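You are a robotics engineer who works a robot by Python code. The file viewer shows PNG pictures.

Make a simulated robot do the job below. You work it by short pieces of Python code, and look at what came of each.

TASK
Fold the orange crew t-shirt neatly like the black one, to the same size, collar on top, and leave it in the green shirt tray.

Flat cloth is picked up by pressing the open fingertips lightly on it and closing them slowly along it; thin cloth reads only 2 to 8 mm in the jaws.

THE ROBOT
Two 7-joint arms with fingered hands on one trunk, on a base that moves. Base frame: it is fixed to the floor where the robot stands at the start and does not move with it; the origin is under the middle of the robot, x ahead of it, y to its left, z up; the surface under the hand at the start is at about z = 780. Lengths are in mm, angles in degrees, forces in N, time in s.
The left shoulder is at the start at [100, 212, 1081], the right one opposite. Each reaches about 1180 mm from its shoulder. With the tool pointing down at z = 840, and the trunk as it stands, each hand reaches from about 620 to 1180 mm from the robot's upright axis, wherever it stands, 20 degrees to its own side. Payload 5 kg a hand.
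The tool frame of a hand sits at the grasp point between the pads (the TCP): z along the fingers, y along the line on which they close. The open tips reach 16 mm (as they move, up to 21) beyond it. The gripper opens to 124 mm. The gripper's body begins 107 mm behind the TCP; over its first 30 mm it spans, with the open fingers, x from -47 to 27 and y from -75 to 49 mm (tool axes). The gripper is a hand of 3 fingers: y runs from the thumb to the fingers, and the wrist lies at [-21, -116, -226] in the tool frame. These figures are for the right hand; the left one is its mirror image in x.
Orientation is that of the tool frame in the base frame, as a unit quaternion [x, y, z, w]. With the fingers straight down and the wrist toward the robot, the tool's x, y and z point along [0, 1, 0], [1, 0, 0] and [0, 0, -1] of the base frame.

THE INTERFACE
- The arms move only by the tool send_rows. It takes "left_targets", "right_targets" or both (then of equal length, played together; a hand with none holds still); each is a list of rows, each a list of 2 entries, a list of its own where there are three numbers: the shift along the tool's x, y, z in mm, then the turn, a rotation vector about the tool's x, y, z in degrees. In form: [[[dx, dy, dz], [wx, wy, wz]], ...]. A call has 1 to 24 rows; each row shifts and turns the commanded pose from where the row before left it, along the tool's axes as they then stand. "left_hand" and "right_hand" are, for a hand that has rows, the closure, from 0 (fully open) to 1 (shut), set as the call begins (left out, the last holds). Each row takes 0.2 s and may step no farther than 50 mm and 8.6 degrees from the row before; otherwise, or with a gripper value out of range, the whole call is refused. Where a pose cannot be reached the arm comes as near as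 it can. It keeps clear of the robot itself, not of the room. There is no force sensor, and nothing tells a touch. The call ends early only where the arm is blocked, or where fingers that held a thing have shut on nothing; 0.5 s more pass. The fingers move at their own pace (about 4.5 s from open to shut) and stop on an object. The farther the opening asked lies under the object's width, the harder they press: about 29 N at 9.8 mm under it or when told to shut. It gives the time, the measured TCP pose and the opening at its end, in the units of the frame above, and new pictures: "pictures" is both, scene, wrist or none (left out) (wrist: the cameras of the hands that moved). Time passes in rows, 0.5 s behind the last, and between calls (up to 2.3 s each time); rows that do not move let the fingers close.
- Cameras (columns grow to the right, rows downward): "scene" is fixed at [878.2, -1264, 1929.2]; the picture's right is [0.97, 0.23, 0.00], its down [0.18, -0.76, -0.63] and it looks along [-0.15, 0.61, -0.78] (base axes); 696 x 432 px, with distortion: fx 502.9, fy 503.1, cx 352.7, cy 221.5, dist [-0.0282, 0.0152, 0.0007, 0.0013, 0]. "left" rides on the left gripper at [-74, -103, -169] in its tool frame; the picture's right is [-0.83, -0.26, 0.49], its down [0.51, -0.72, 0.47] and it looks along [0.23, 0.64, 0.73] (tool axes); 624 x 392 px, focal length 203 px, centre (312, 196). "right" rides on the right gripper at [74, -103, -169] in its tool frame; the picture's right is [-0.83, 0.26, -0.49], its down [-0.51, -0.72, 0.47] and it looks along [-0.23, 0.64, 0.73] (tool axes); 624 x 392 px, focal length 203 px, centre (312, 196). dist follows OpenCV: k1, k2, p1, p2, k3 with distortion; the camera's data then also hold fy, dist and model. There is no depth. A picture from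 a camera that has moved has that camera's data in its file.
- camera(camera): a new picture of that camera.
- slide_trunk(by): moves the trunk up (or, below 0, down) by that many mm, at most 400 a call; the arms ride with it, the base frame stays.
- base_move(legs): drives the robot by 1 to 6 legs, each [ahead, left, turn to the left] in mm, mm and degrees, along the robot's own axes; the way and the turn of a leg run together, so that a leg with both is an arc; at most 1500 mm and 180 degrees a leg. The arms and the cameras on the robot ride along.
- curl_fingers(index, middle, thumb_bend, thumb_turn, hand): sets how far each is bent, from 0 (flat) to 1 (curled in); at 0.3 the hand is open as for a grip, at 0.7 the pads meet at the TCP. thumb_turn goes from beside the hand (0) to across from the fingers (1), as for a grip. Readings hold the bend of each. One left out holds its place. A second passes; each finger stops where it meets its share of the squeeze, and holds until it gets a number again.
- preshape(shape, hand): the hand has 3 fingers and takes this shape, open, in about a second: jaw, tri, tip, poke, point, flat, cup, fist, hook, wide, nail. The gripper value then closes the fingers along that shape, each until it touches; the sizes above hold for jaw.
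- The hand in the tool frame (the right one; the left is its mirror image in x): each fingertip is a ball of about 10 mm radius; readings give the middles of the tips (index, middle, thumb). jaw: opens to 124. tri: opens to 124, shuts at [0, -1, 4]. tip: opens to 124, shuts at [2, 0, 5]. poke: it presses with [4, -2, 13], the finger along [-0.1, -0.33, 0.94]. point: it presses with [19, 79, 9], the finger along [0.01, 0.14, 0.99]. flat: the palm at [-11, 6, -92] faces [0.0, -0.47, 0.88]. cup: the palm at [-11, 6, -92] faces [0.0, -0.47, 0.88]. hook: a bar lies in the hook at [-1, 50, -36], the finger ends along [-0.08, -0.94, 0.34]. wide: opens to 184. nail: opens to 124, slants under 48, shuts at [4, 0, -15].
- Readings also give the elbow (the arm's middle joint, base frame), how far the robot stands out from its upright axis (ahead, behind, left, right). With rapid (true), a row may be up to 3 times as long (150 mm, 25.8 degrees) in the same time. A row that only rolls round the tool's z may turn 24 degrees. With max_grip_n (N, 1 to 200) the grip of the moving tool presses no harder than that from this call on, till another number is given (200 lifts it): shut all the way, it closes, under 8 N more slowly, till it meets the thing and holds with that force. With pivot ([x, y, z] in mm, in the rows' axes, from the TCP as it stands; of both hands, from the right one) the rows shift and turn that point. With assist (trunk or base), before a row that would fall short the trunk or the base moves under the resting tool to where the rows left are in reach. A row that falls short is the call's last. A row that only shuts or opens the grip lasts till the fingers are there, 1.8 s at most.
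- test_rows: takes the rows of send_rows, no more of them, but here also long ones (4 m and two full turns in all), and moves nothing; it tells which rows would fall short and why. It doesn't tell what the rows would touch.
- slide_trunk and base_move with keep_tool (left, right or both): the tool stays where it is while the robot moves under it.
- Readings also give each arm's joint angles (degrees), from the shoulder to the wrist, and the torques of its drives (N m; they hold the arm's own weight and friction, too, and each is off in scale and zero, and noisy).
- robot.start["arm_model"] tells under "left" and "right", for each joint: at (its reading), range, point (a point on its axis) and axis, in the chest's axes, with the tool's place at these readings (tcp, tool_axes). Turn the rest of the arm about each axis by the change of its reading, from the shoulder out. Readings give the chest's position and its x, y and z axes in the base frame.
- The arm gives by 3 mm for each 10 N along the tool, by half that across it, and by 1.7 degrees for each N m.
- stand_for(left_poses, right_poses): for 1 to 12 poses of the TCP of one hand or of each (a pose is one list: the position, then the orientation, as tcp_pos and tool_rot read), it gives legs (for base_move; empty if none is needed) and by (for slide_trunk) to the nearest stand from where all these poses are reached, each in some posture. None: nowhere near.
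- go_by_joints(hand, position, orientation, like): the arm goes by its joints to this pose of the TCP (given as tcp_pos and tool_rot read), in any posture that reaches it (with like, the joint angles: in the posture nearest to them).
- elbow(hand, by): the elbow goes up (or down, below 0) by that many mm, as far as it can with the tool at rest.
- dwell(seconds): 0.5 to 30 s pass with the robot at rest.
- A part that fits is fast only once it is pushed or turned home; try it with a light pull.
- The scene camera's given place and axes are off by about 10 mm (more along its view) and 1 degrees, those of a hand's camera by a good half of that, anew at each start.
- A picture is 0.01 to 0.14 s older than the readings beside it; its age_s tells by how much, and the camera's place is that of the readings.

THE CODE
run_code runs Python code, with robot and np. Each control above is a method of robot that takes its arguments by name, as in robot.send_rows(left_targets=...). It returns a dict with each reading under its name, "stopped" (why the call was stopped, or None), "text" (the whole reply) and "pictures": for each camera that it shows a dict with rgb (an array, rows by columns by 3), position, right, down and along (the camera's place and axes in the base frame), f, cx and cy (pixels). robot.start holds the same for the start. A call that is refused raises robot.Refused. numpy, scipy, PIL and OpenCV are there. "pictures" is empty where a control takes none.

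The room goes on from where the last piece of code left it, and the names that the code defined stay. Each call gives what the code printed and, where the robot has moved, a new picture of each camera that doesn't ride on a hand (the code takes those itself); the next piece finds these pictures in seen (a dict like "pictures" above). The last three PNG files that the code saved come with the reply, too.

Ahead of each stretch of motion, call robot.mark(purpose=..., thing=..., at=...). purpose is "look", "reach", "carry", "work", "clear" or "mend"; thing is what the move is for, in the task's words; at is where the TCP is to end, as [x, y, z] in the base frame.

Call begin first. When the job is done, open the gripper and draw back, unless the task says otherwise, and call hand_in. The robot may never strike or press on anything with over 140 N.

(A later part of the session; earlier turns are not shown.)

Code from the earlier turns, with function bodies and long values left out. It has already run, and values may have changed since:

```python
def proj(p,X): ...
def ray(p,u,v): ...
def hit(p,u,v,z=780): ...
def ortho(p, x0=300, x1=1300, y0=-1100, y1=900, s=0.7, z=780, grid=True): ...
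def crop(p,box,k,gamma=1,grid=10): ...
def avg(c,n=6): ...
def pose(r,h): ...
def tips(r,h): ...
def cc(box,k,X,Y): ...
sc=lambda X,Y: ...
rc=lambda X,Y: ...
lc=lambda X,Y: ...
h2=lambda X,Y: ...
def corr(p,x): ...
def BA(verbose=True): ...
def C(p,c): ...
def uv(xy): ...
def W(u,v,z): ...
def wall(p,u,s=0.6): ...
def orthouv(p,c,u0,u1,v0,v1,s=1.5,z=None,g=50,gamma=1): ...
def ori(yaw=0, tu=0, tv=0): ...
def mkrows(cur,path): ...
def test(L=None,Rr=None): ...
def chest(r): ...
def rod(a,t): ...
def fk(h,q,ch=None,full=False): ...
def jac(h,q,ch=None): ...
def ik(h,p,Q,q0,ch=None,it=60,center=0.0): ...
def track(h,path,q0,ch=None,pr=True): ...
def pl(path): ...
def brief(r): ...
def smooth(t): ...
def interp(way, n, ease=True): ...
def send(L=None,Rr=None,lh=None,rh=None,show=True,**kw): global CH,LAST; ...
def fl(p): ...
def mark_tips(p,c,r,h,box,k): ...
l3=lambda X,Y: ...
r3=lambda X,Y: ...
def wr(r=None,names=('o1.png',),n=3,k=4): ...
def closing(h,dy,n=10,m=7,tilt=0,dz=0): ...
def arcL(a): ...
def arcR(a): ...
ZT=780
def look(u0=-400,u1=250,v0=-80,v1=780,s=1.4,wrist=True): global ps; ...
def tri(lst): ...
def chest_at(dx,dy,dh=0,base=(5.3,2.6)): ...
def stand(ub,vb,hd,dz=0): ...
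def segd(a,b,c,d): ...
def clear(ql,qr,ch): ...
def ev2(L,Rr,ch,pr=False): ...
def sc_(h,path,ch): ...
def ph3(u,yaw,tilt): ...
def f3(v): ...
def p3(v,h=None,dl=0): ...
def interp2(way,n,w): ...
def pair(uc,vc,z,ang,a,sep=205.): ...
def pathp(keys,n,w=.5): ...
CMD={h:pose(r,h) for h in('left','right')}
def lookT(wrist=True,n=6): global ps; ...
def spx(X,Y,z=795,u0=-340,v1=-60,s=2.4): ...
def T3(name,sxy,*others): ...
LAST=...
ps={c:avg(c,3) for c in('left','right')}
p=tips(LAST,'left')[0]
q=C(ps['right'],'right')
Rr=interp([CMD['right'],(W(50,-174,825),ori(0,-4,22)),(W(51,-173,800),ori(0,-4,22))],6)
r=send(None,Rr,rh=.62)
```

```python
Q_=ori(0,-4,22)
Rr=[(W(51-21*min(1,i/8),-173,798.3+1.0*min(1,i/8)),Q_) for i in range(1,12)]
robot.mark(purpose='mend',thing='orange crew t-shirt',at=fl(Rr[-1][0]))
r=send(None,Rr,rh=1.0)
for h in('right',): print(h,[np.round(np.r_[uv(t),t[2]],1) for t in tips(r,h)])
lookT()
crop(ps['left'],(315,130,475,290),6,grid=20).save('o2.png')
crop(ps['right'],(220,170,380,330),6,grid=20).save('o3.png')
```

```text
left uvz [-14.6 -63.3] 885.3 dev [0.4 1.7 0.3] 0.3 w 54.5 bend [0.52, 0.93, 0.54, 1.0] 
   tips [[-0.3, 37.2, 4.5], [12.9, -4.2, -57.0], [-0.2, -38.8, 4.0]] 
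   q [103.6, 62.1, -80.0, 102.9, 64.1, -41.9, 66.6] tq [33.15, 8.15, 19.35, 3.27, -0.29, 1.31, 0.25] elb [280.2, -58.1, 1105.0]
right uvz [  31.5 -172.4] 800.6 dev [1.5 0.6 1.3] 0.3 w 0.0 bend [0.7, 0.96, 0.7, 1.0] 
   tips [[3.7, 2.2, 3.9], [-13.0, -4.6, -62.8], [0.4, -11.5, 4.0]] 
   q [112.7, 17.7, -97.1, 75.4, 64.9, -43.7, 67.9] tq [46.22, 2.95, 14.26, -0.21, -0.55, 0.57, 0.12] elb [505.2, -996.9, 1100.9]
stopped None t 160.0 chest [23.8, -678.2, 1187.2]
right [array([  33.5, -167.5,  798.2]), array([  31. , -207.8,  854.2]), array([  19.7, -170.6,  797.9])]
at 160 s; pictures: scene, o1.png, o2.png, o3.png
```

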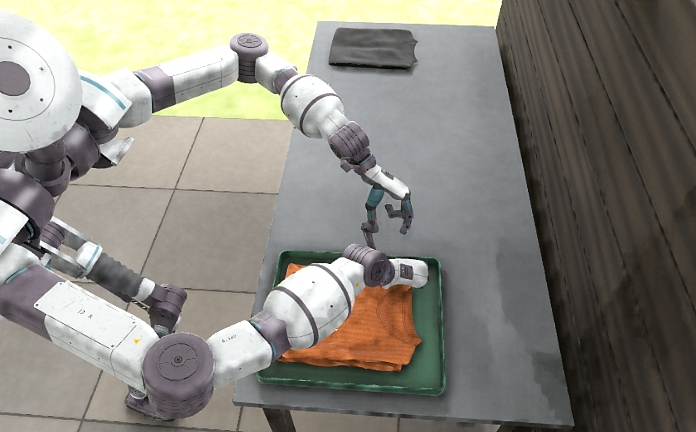

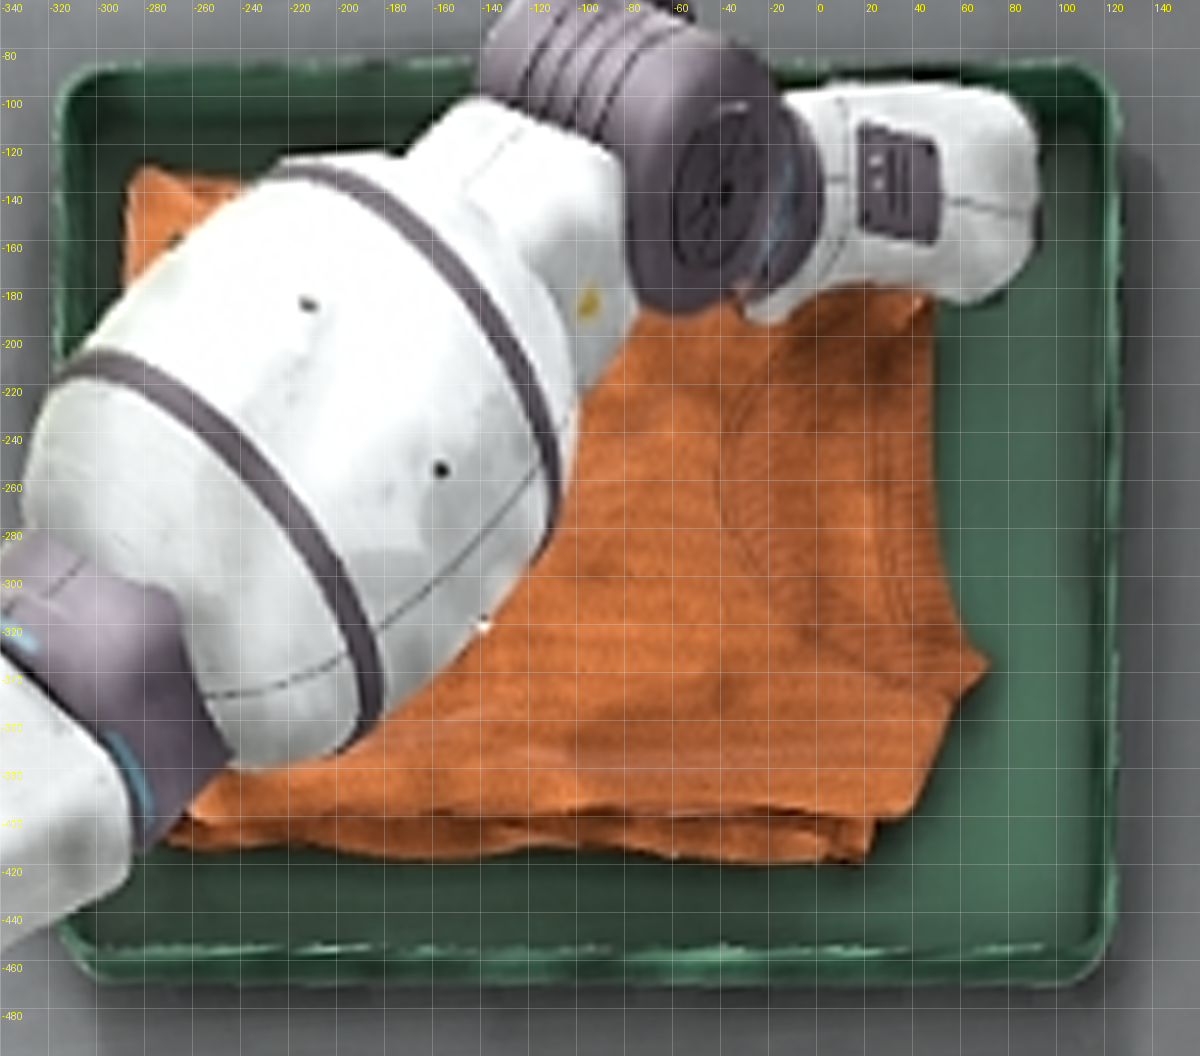

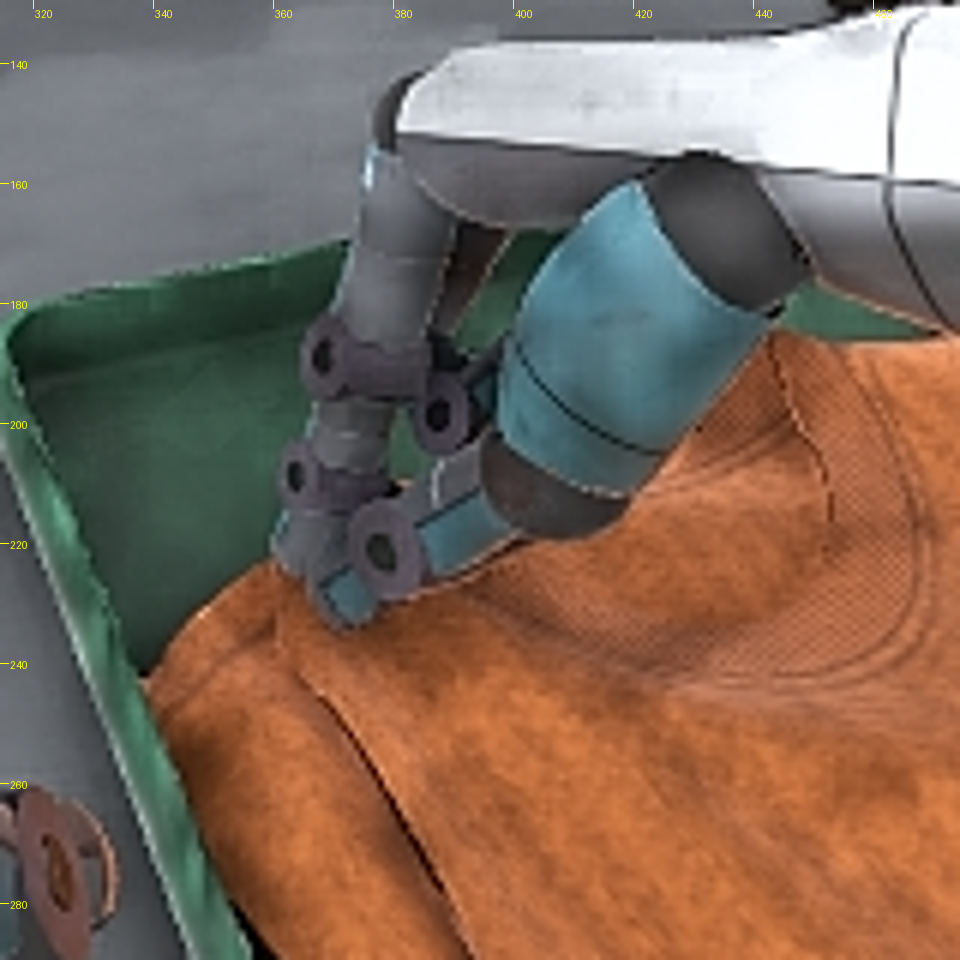

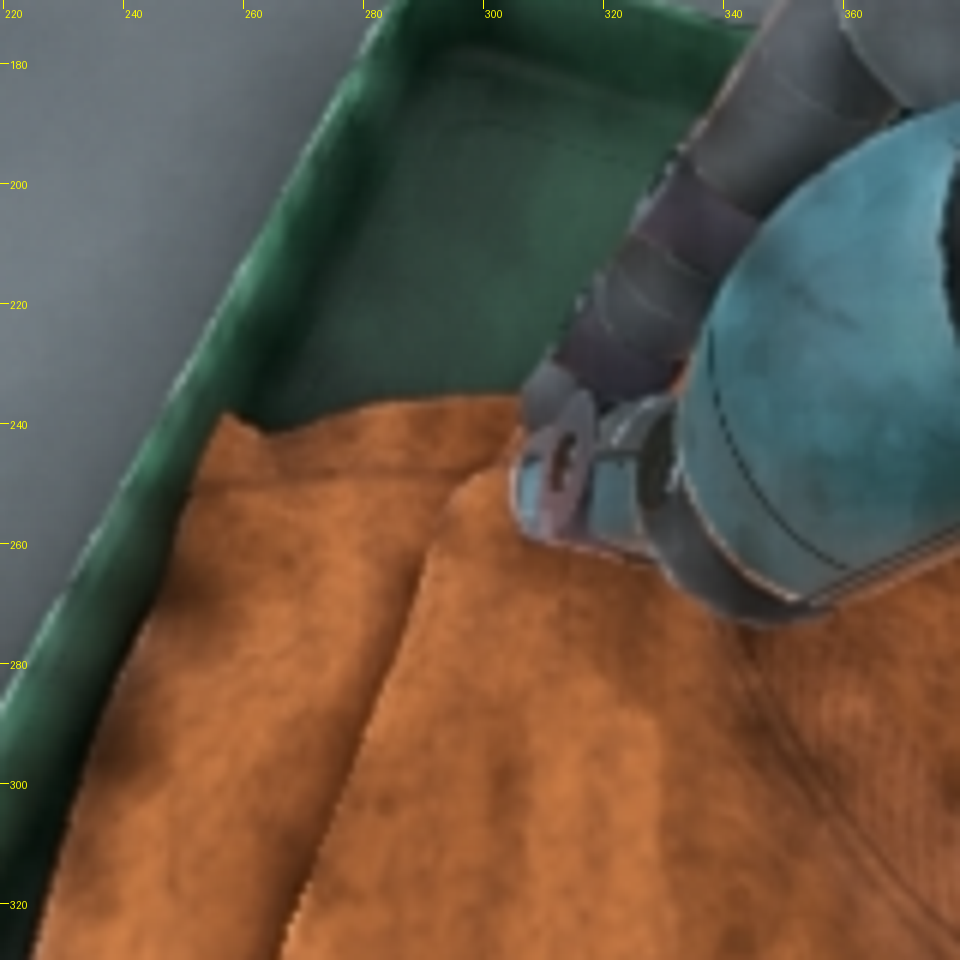

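```python
Rr=interp([CMD['right'],(W(27,-175,832),ori(0,-3,23))],4)
r=send(None,Rr)
lookT()
crop(ps['left'],(315,130,475,290),6,grid=20).save('o2.png')
crop(ps['right'],(220,170,380,330),6,grid=20).save('o3.png')
```

```text
left uvz [-14.2 -63.4] 884.9 dev [ 0.8  1.6 -0.1] 0.3 w 54.5 bend [0.52, 0.93, 0.54, 1.0] 
   tips [[-0.3, 37.2, 4.5], [12.9, -4.2, -57.0], [-0.2, -38.8, 4.0]] 
   q [103.6, 62.1, -80.1, 102.9, 64.1, -41.8, 66.6] tq [32.89, 8.13, 19.09, 3.47, -0.4, 1.26, 0.34] elb [280.2, -58.1, 1105.0]
right uvz [  27.9 -174.5] 831.1 dev [ 0.9  0.5 -0.9] 0.2 w 0.0 bend [0.67, 0.97, 0.7, 1.0] 
   tips [[3.9, 6.4, 6.2], [-12.6, -4.2, -65.3], [-1.3, -9.2, 3.8]] 
   q [114.4, 19.3, -96.6, 78.4, 64.9, -44.1, 69.4] tq [49.38, 1.64, 17.77, 0.02, -0.26, 1.2, 0.16] elb [503.9, -1009.9, 1116.1]
stopped None t 161.5 chest [24.3, -678.1, 1187.4]
at 162 s; pictures: scene, o1.png, o2.png, o3.png
```

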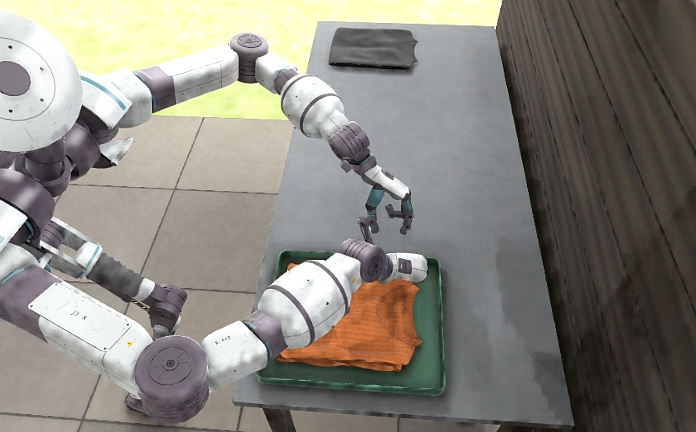

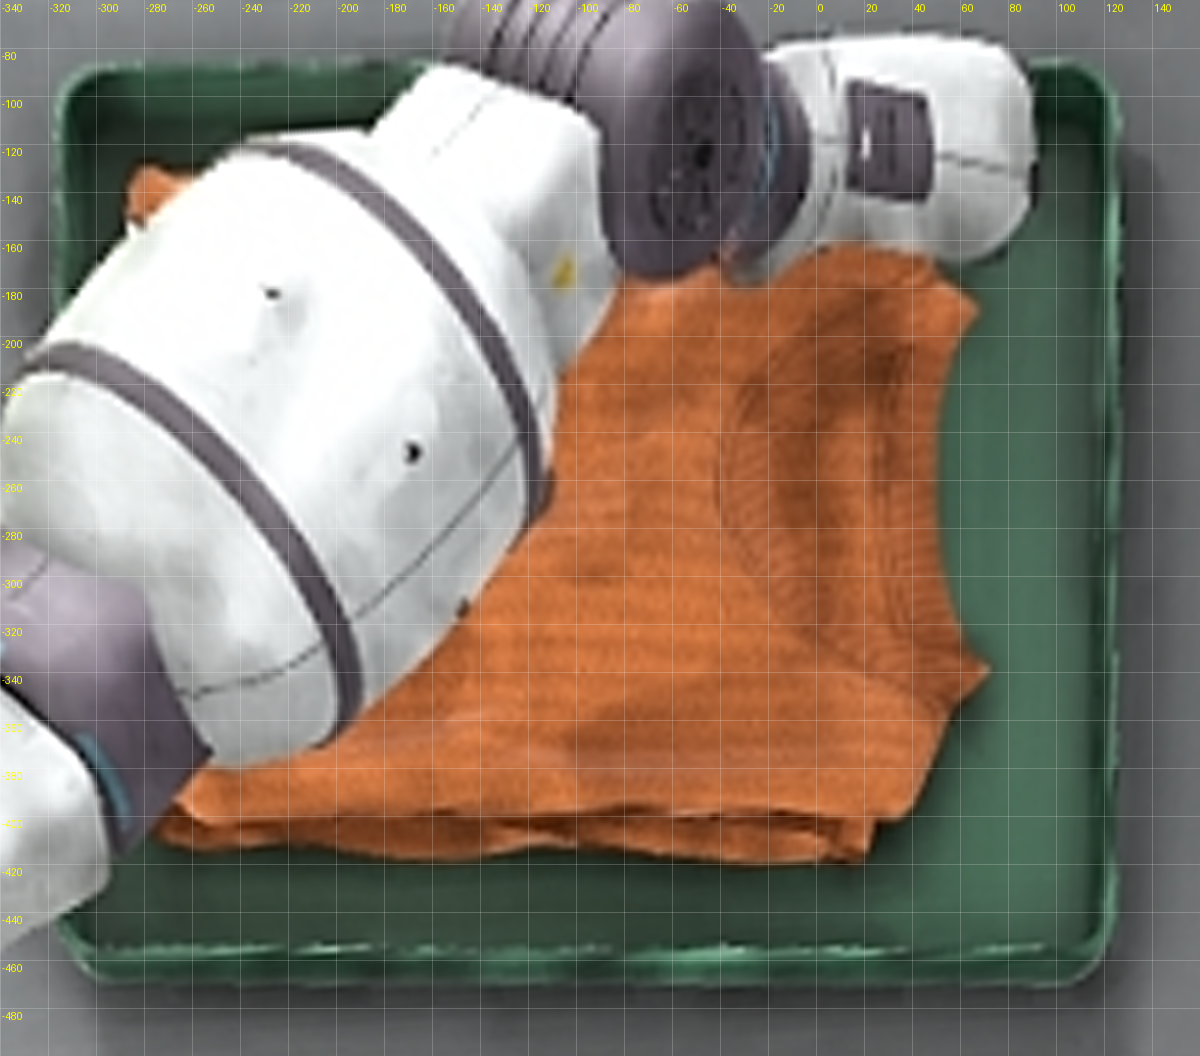

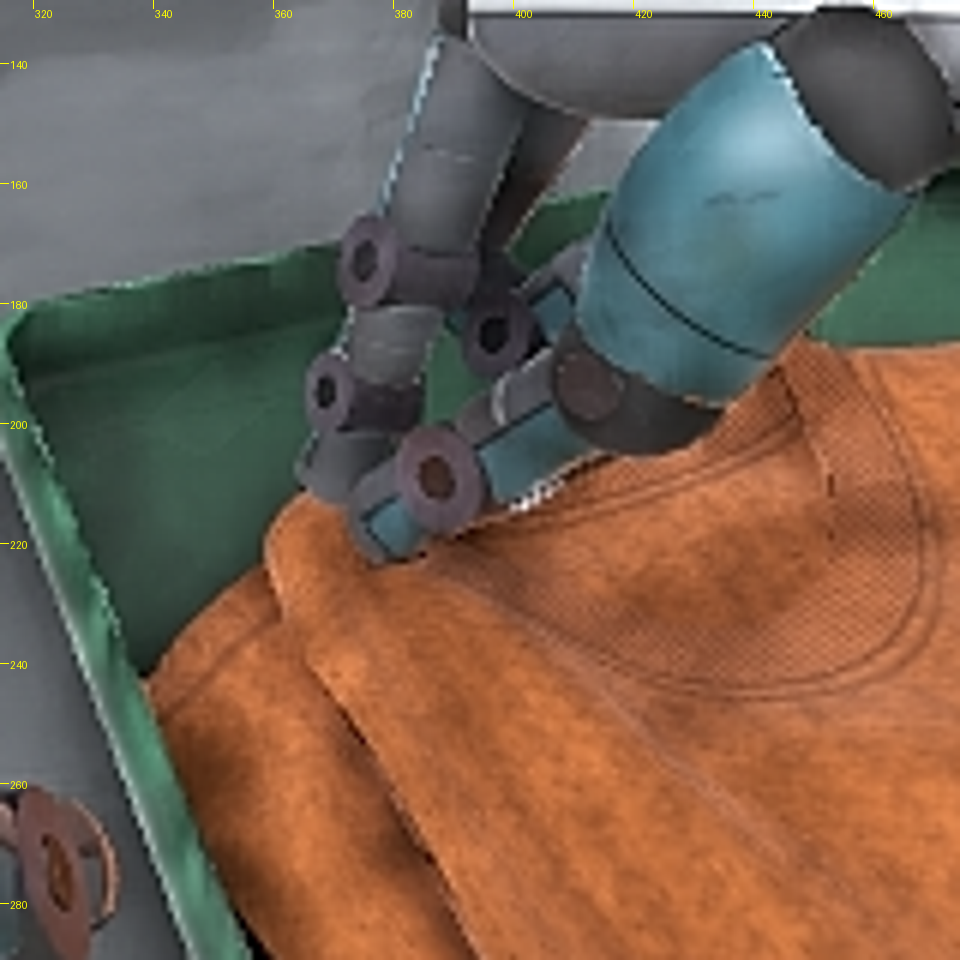

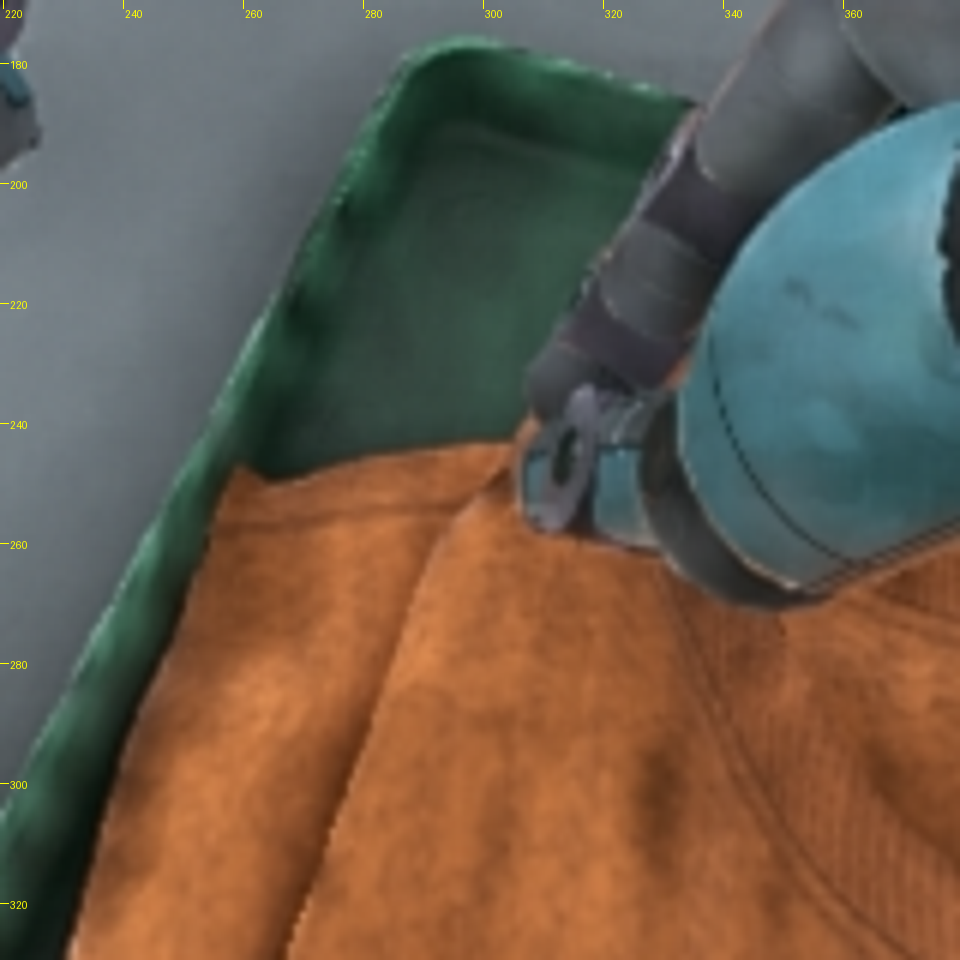

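```python
Q_=ori(0,-8,10)
Rr=interp([CMD['right'],(W(21,-184,840),ori(0,-7,14)),(W(18,-189,832),Q_)],7)+interp([(W(18,-189,832),Q_),(W(18,-189,799.5),Q_)],5)
robot.mark(purpose='mend',thing='orange crew t-shirt',at=fl(Rr[-1][0]))
r=send(None,Rr,rh=.635)
for h in('right',): print(h,[np.round(np.r_[uv(t),t[2]],1) for t in tips(r,h)])
lookT()
crop(ps['left'],(315,130,475,290),6,grid=20).save('o2.png')
crop(ps['right'],(220,170,380,330),6,grid=20).save('o3.png')
```

```text
left uvz [-14.7 -63.5] 885.3 dev [0.3 1.5 0.3] 0.3 w 54.5 bend [0.52, 0.93, 0.54, 1.0] 
   tips [[-0.3, 37.2, 4.5], [12.9, -4.2, -57.0], [-0.2, -38.8, 4.0]] 
   q [103.7, 62.2, -80.0, 102.9, 64.1, -41.9, 66.6] tq [33.05, 8.53, 19.32, 3.48, -0.31, 1.26, 0.29] elb [279.9, -57.9, 1103.9]
right uvz [  19.7 -188.4] 801.1 dev [1.7 0.6 1.6] 0.4 w 44.6 bend [0.55, 0.93, 0.55, 1.0] 
   tips [[0.6, 31.8, 5.6], [-12.8, -3.8, -57.2], [0.4, -34.4, 3.3]] 
   q [117.3, 14.8, -101.6, 74.6, 67.4, -53.0, 65.1] tq [46.87, 1.99, 14.06, -0.8, -0.18, 0.6, 0.22] elb [514.1, -973.9, 1134.1]
stopped None t 164.7 chest [23.9, -678.3, 1186.5]
right [array([  50.5, -186.5,  791.5]), array([  23.3, -210.9,  855.2]), array([ -14.8, -187.7,  802.5])]
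at 165 s; pictures: scene, o1.png, o2.png, o3.png
```

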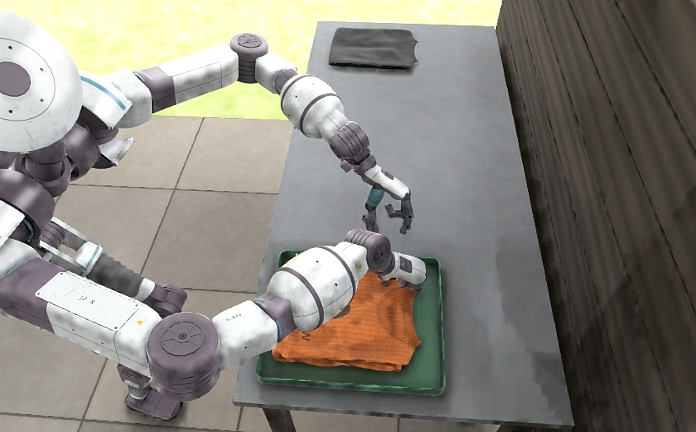

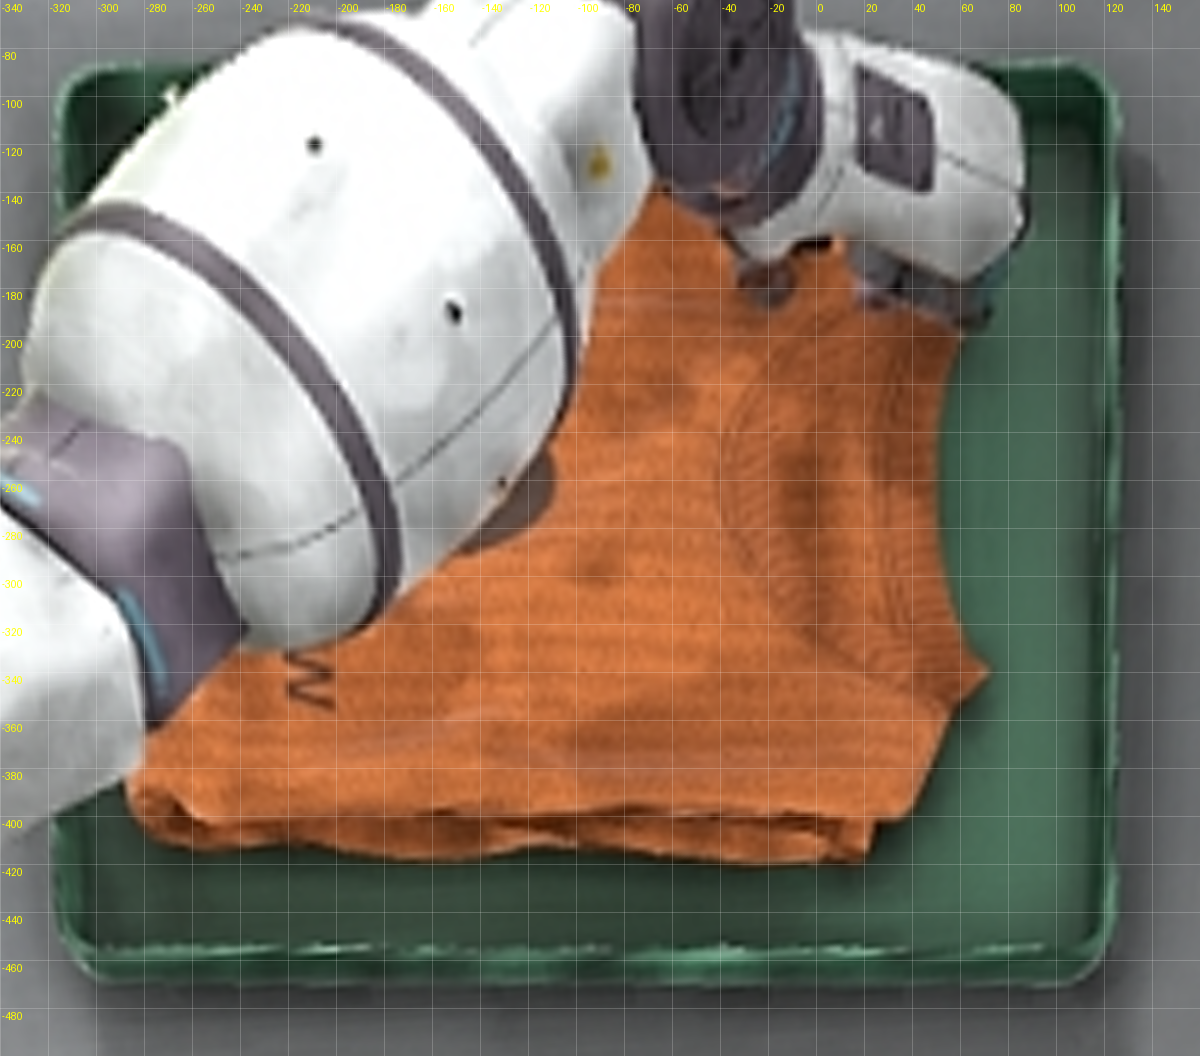

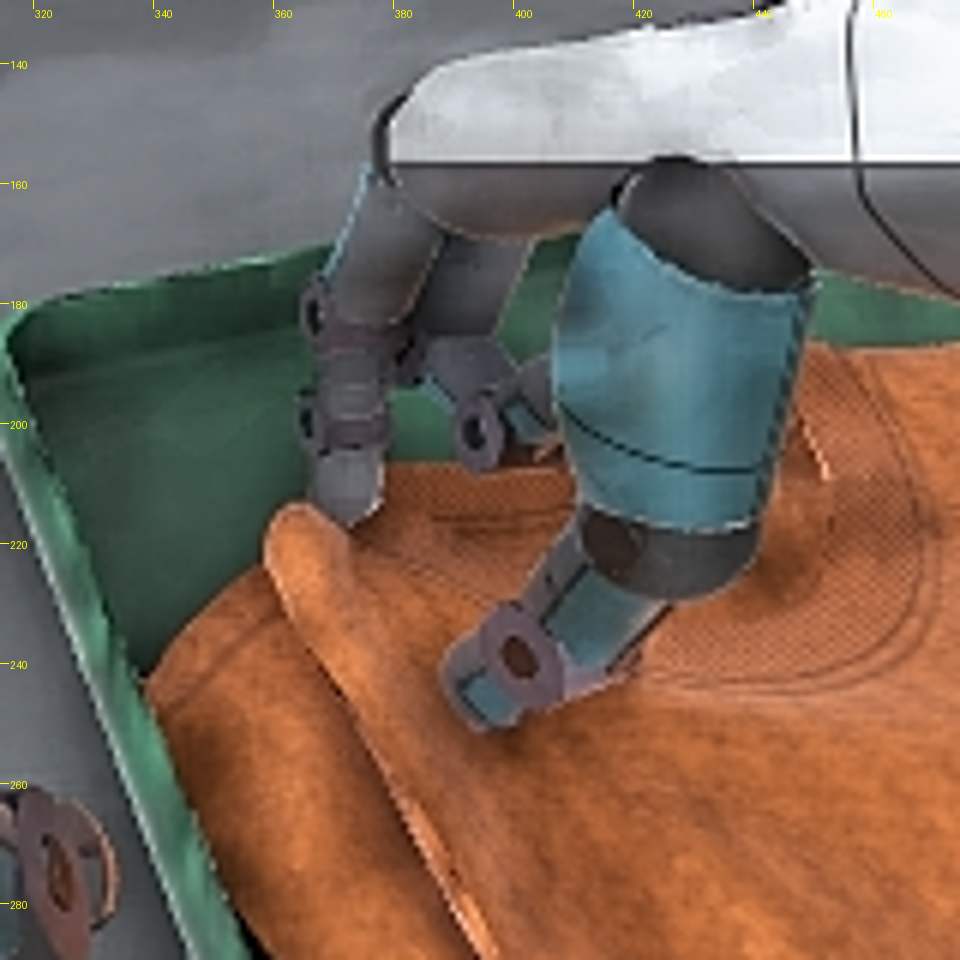

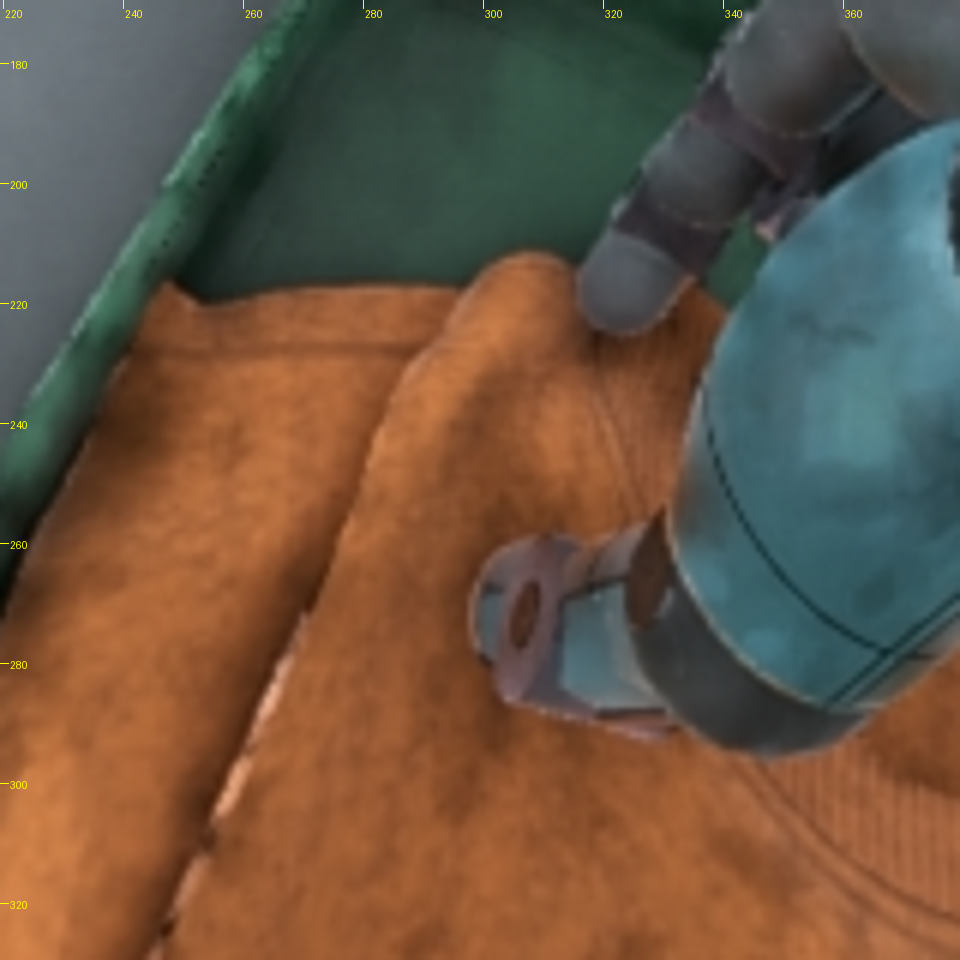

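```python
zs=[799.5,800,801,802,802,801.5,801,801,801,801]
Rr=[(W(18-18*min(1,i/7),-189,z),Q_) for i,z in zip(range(1,11),zs)]
r=send(None,Rr,rh=1.0)
for h in('right',): print(h,[np.round(np.r_[uv(t),t[2]],1) for t in tips(r,h)])
lookT()
crop(ps['left'],(315,130,475,290),6,grid=20).save('o2.png')
crop(ps['right'],(220,170,380,330),6,grid=20).save('o3.png')
```

```text
left uvz [-14.6 -63.4] 885.3 dev [0.4 1.6 0.3] 0.3 w 54.5 bend [0.52, 0.93, 0.54, 1.0] 
   tips [[-0.3, 37.2, 4.5], [12.9, -4.2, -57.0], [-0.2, -38.8, 4.0]] 
   q [103.7, 62.2, -80.0, 102.9, 64.2, -41.9, 66.6] tq [32.82, 8.06, 19.36, 3.15, -0.34, 1.31, 0.25] elb [279.9, -57.9, 1103.9]
right uvz [   1.  -188.3] 802.1 dev [1.  0.7 1.1] 0.1 w 0.0 bend [0.66, 0.95, 0.69, 1.0] 
   tips [[2.5, 8.5, 6.1], [-12.4, -5.6, -61.3], [0.6, -12.6, 3.2]] 
   q [117.4, 16.3, -101.5, 78.4, 66.0, -54.2, 67.6] tq [45.67, 2.12, 15.03, -1.16, -0.34, 0.35, 0.1] elb [512.2, -985.9, 1136.0]
stopped None t 167.7 chest [24.1, -678.4, 1186.5]
right [array([   8.6, -184.7,  795.4]), array([   3.7, -211.2,  860.5]), array([ -11.9, -187.3,  800.8])]
at 175 s; pictures: scene, o1.png, o2.png, o3.png
```

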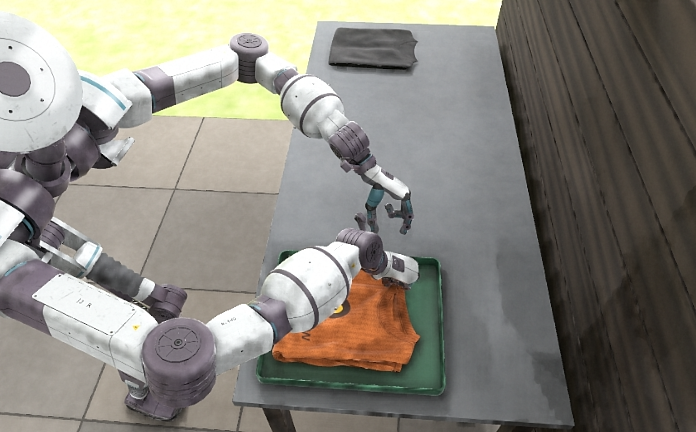

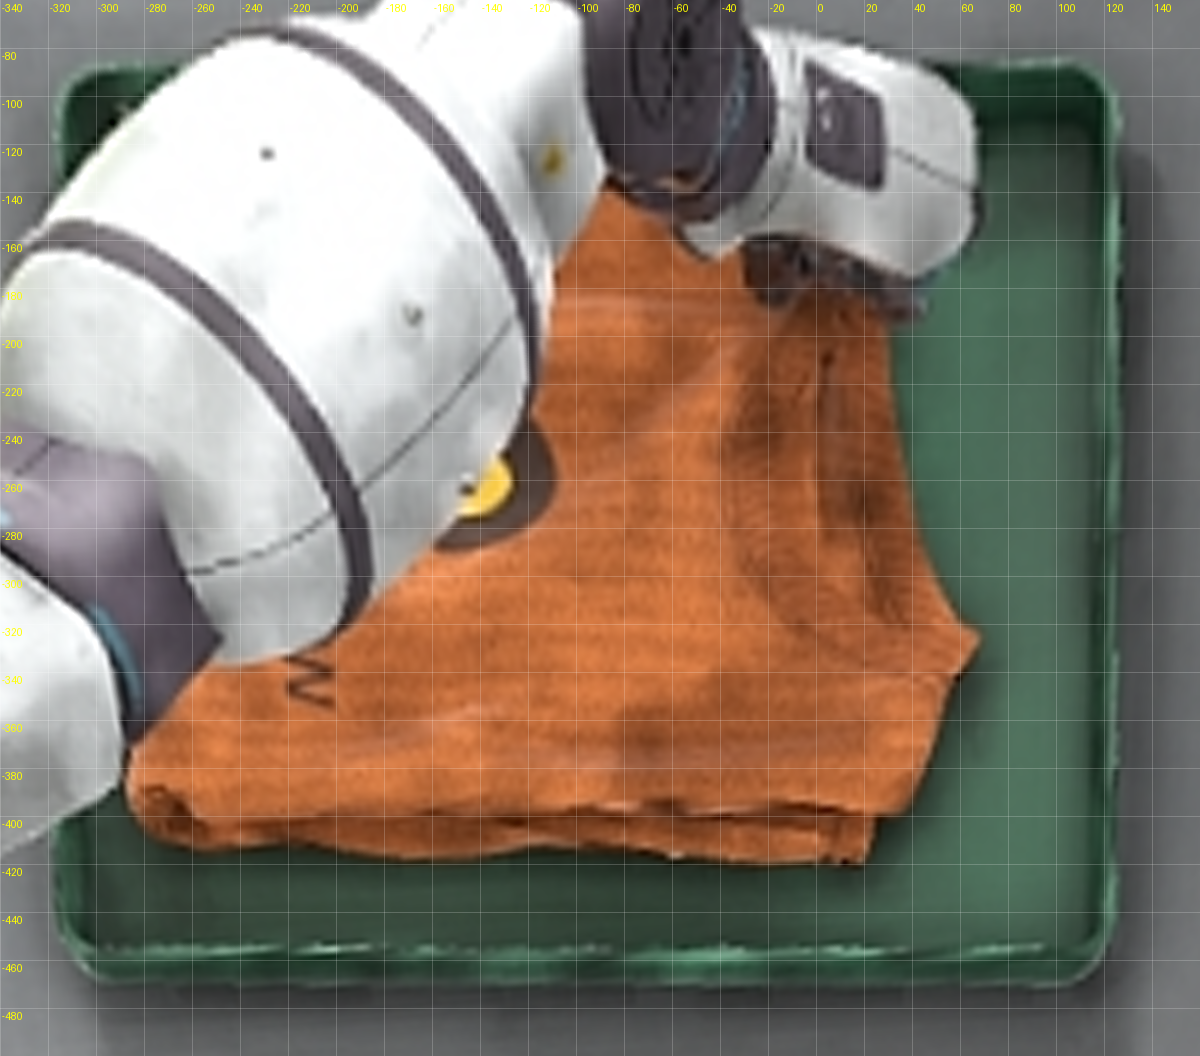

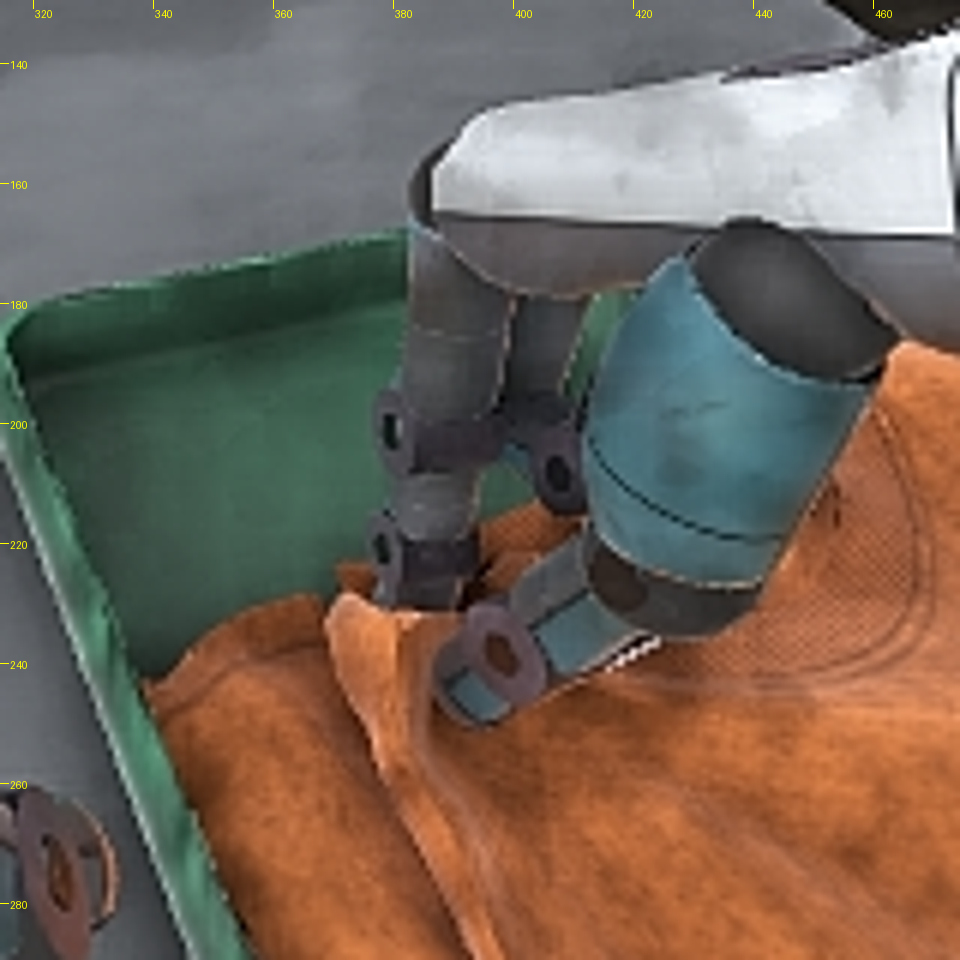

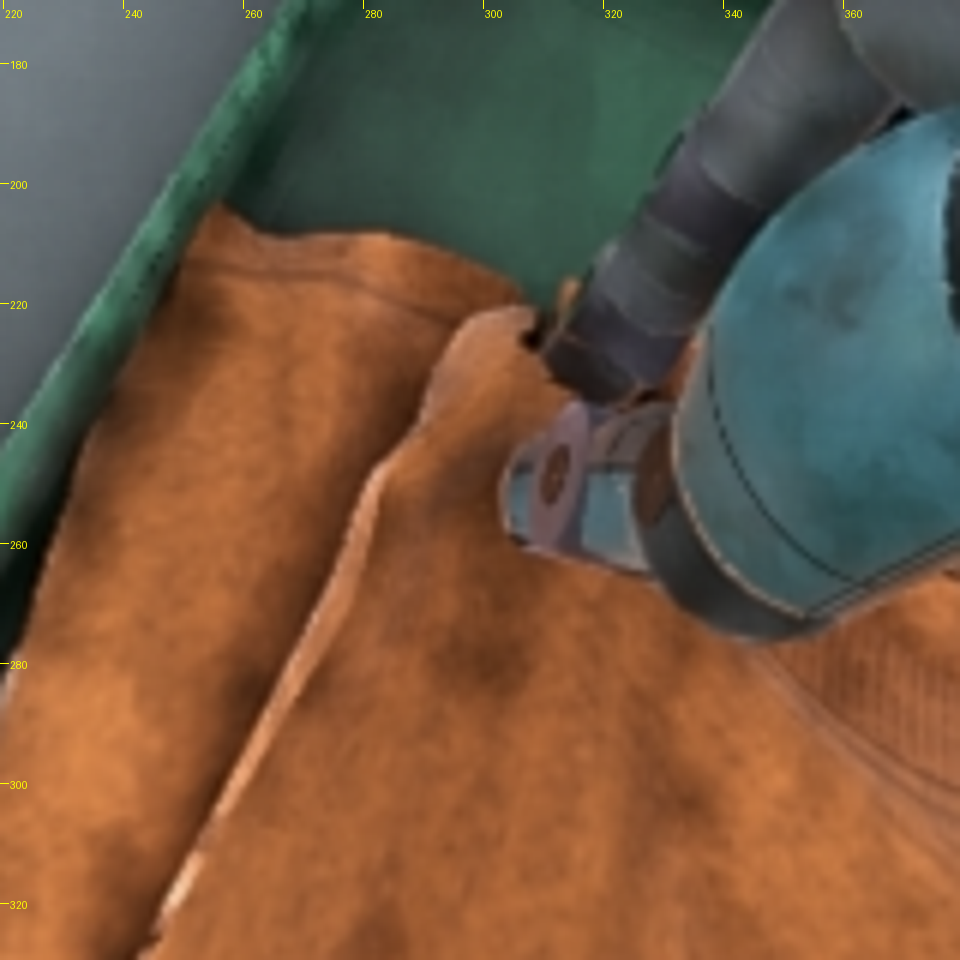

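```python
Rr=interp([CMD['right'],(W(-3,-191,852),ori(0,-4,20))],6)
robot.mark(purpose='mend',thing='orange crew t-shirt',at=fl(Rr[-1][0]))
r=send(None,Rr)
lookT()
crop(ps['left'],(315,130,515,330),5,grid=20).save('o2.png')
crop(ps['right'],(200,170,400,370),5,grid=20).save('o3.png')
```

```text
left uvz [-14.2 -63.5] 885.0 dev [0.8 1.5 0. ] 0.3 w 54.5 bend [0.52, 0.93, 0.54, 1.0] 
   tips [[-0.3, 37.2, 4.5], [12.9, -4.2, -57.0], [-0.2, -38.8, 4.0]] 
   q [103.6, 62.1, -80.1, 102.8, 64.1, -41.8, 66.6] tq [33.17, 8.55, 19.12, 3.56, -0.31, 1.32, 0.28] elb [280.0, -58.2, 1105.0]
right uvz [  -2.1 -190.2] 851.3 dev [ 0.9  0.8 -0.7] 0.3 w 0.0 bend [0.66, 1.0, 0.69, 1.0] 
   tips [[2.5, 8.5, 6.1], [-13.4, -2.1, -70.8], [0.6, -12.6, 3.2]] 
   q [117.2, 22.3, -97.7, 85.0, 64.2, -48.1, 71.8] tq [48.4, 2.38, 17.89, -0.37, -0.41, 1.21, 0.23] elb [499.1, -1033.9, 1139.0]
stopped None t 176.9 chest [24.4, -678.7, 1187.6]
at 177 s; pictures: scene, o1.png, o2.png, o3.png
```

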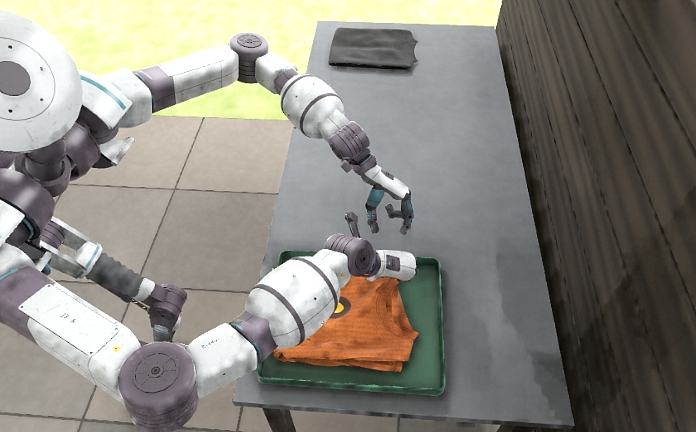

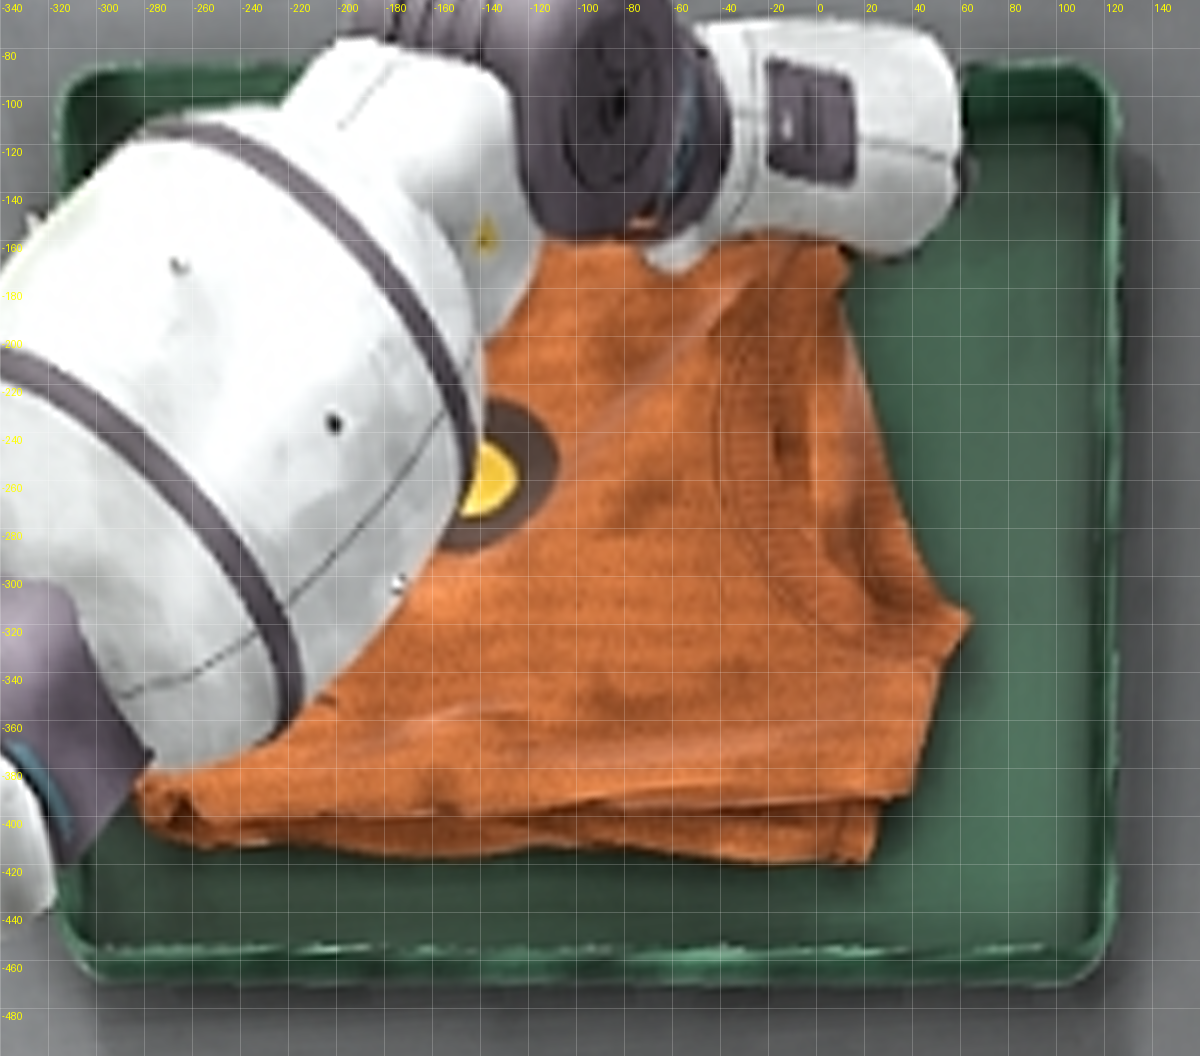

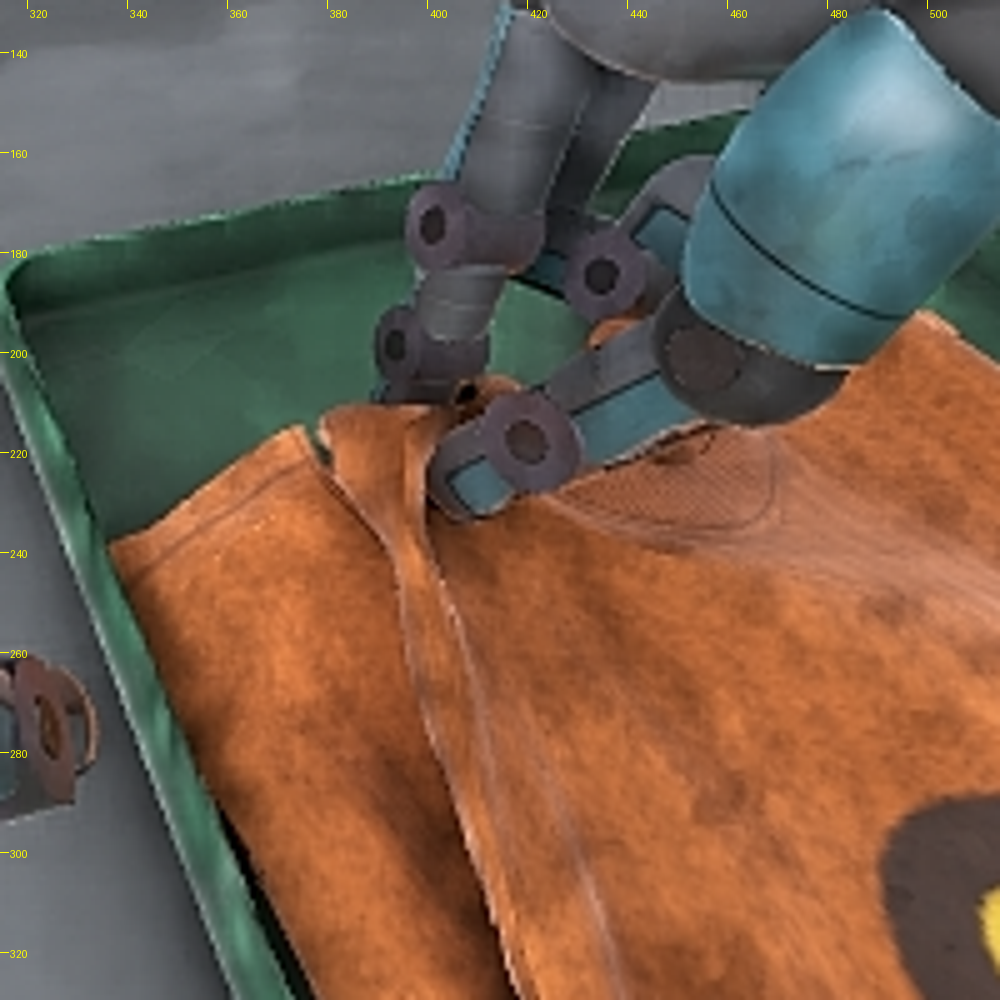

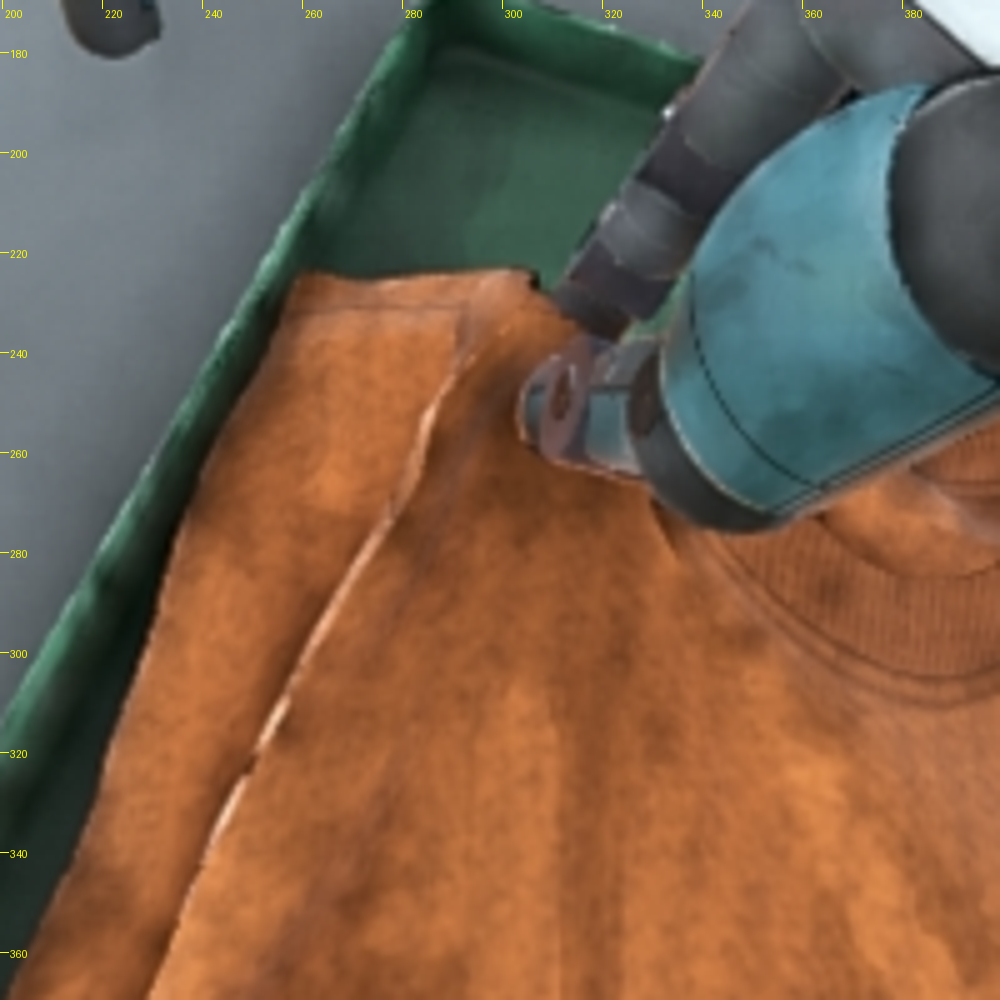

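```python
ps={c:avg(c,10) for c in('scene','left','right')}
crop(ps['left'],(330,190,430,270),12,grid=10).save('o2.png')
crop(ps['right'],(250,205,340,275),12,grid=10).save('o3.png')
crop(ps['scene'],(360,265,435,375),10,grid=10).save('o1.png')
tri([(ps['left'],'left',375,215),(ps['right'],'right',302,223)])
tri([(ps['left'],'left',336,238),(ps['right'],'right',259,224.5)])
tri([(ps['left'],'left',379,213),(ps['right'],'right',303,225)])
for hh in (10,25,40,55): print(hh,uv(hit(C(ps['left'],'left'),375,215,785+hh)).round())
```

```text
[  16. -167.] 62 [array([0. , 0.1]), array([ 0. , -0.1])]
[  13. -113.] 29 [array([0.5, 1.2]), array([ 0.3, -1.4])]
[  12. -169.] 69 [array([0.4, 1. ]), array([ 0.3, -1.3])]
10 [  45. -193.]
25 [  36. -185.]
40 [  27. -176.]
55 [  17. -168.]
at 177 s; pictures: o2.png, o3.png, o1.png
```

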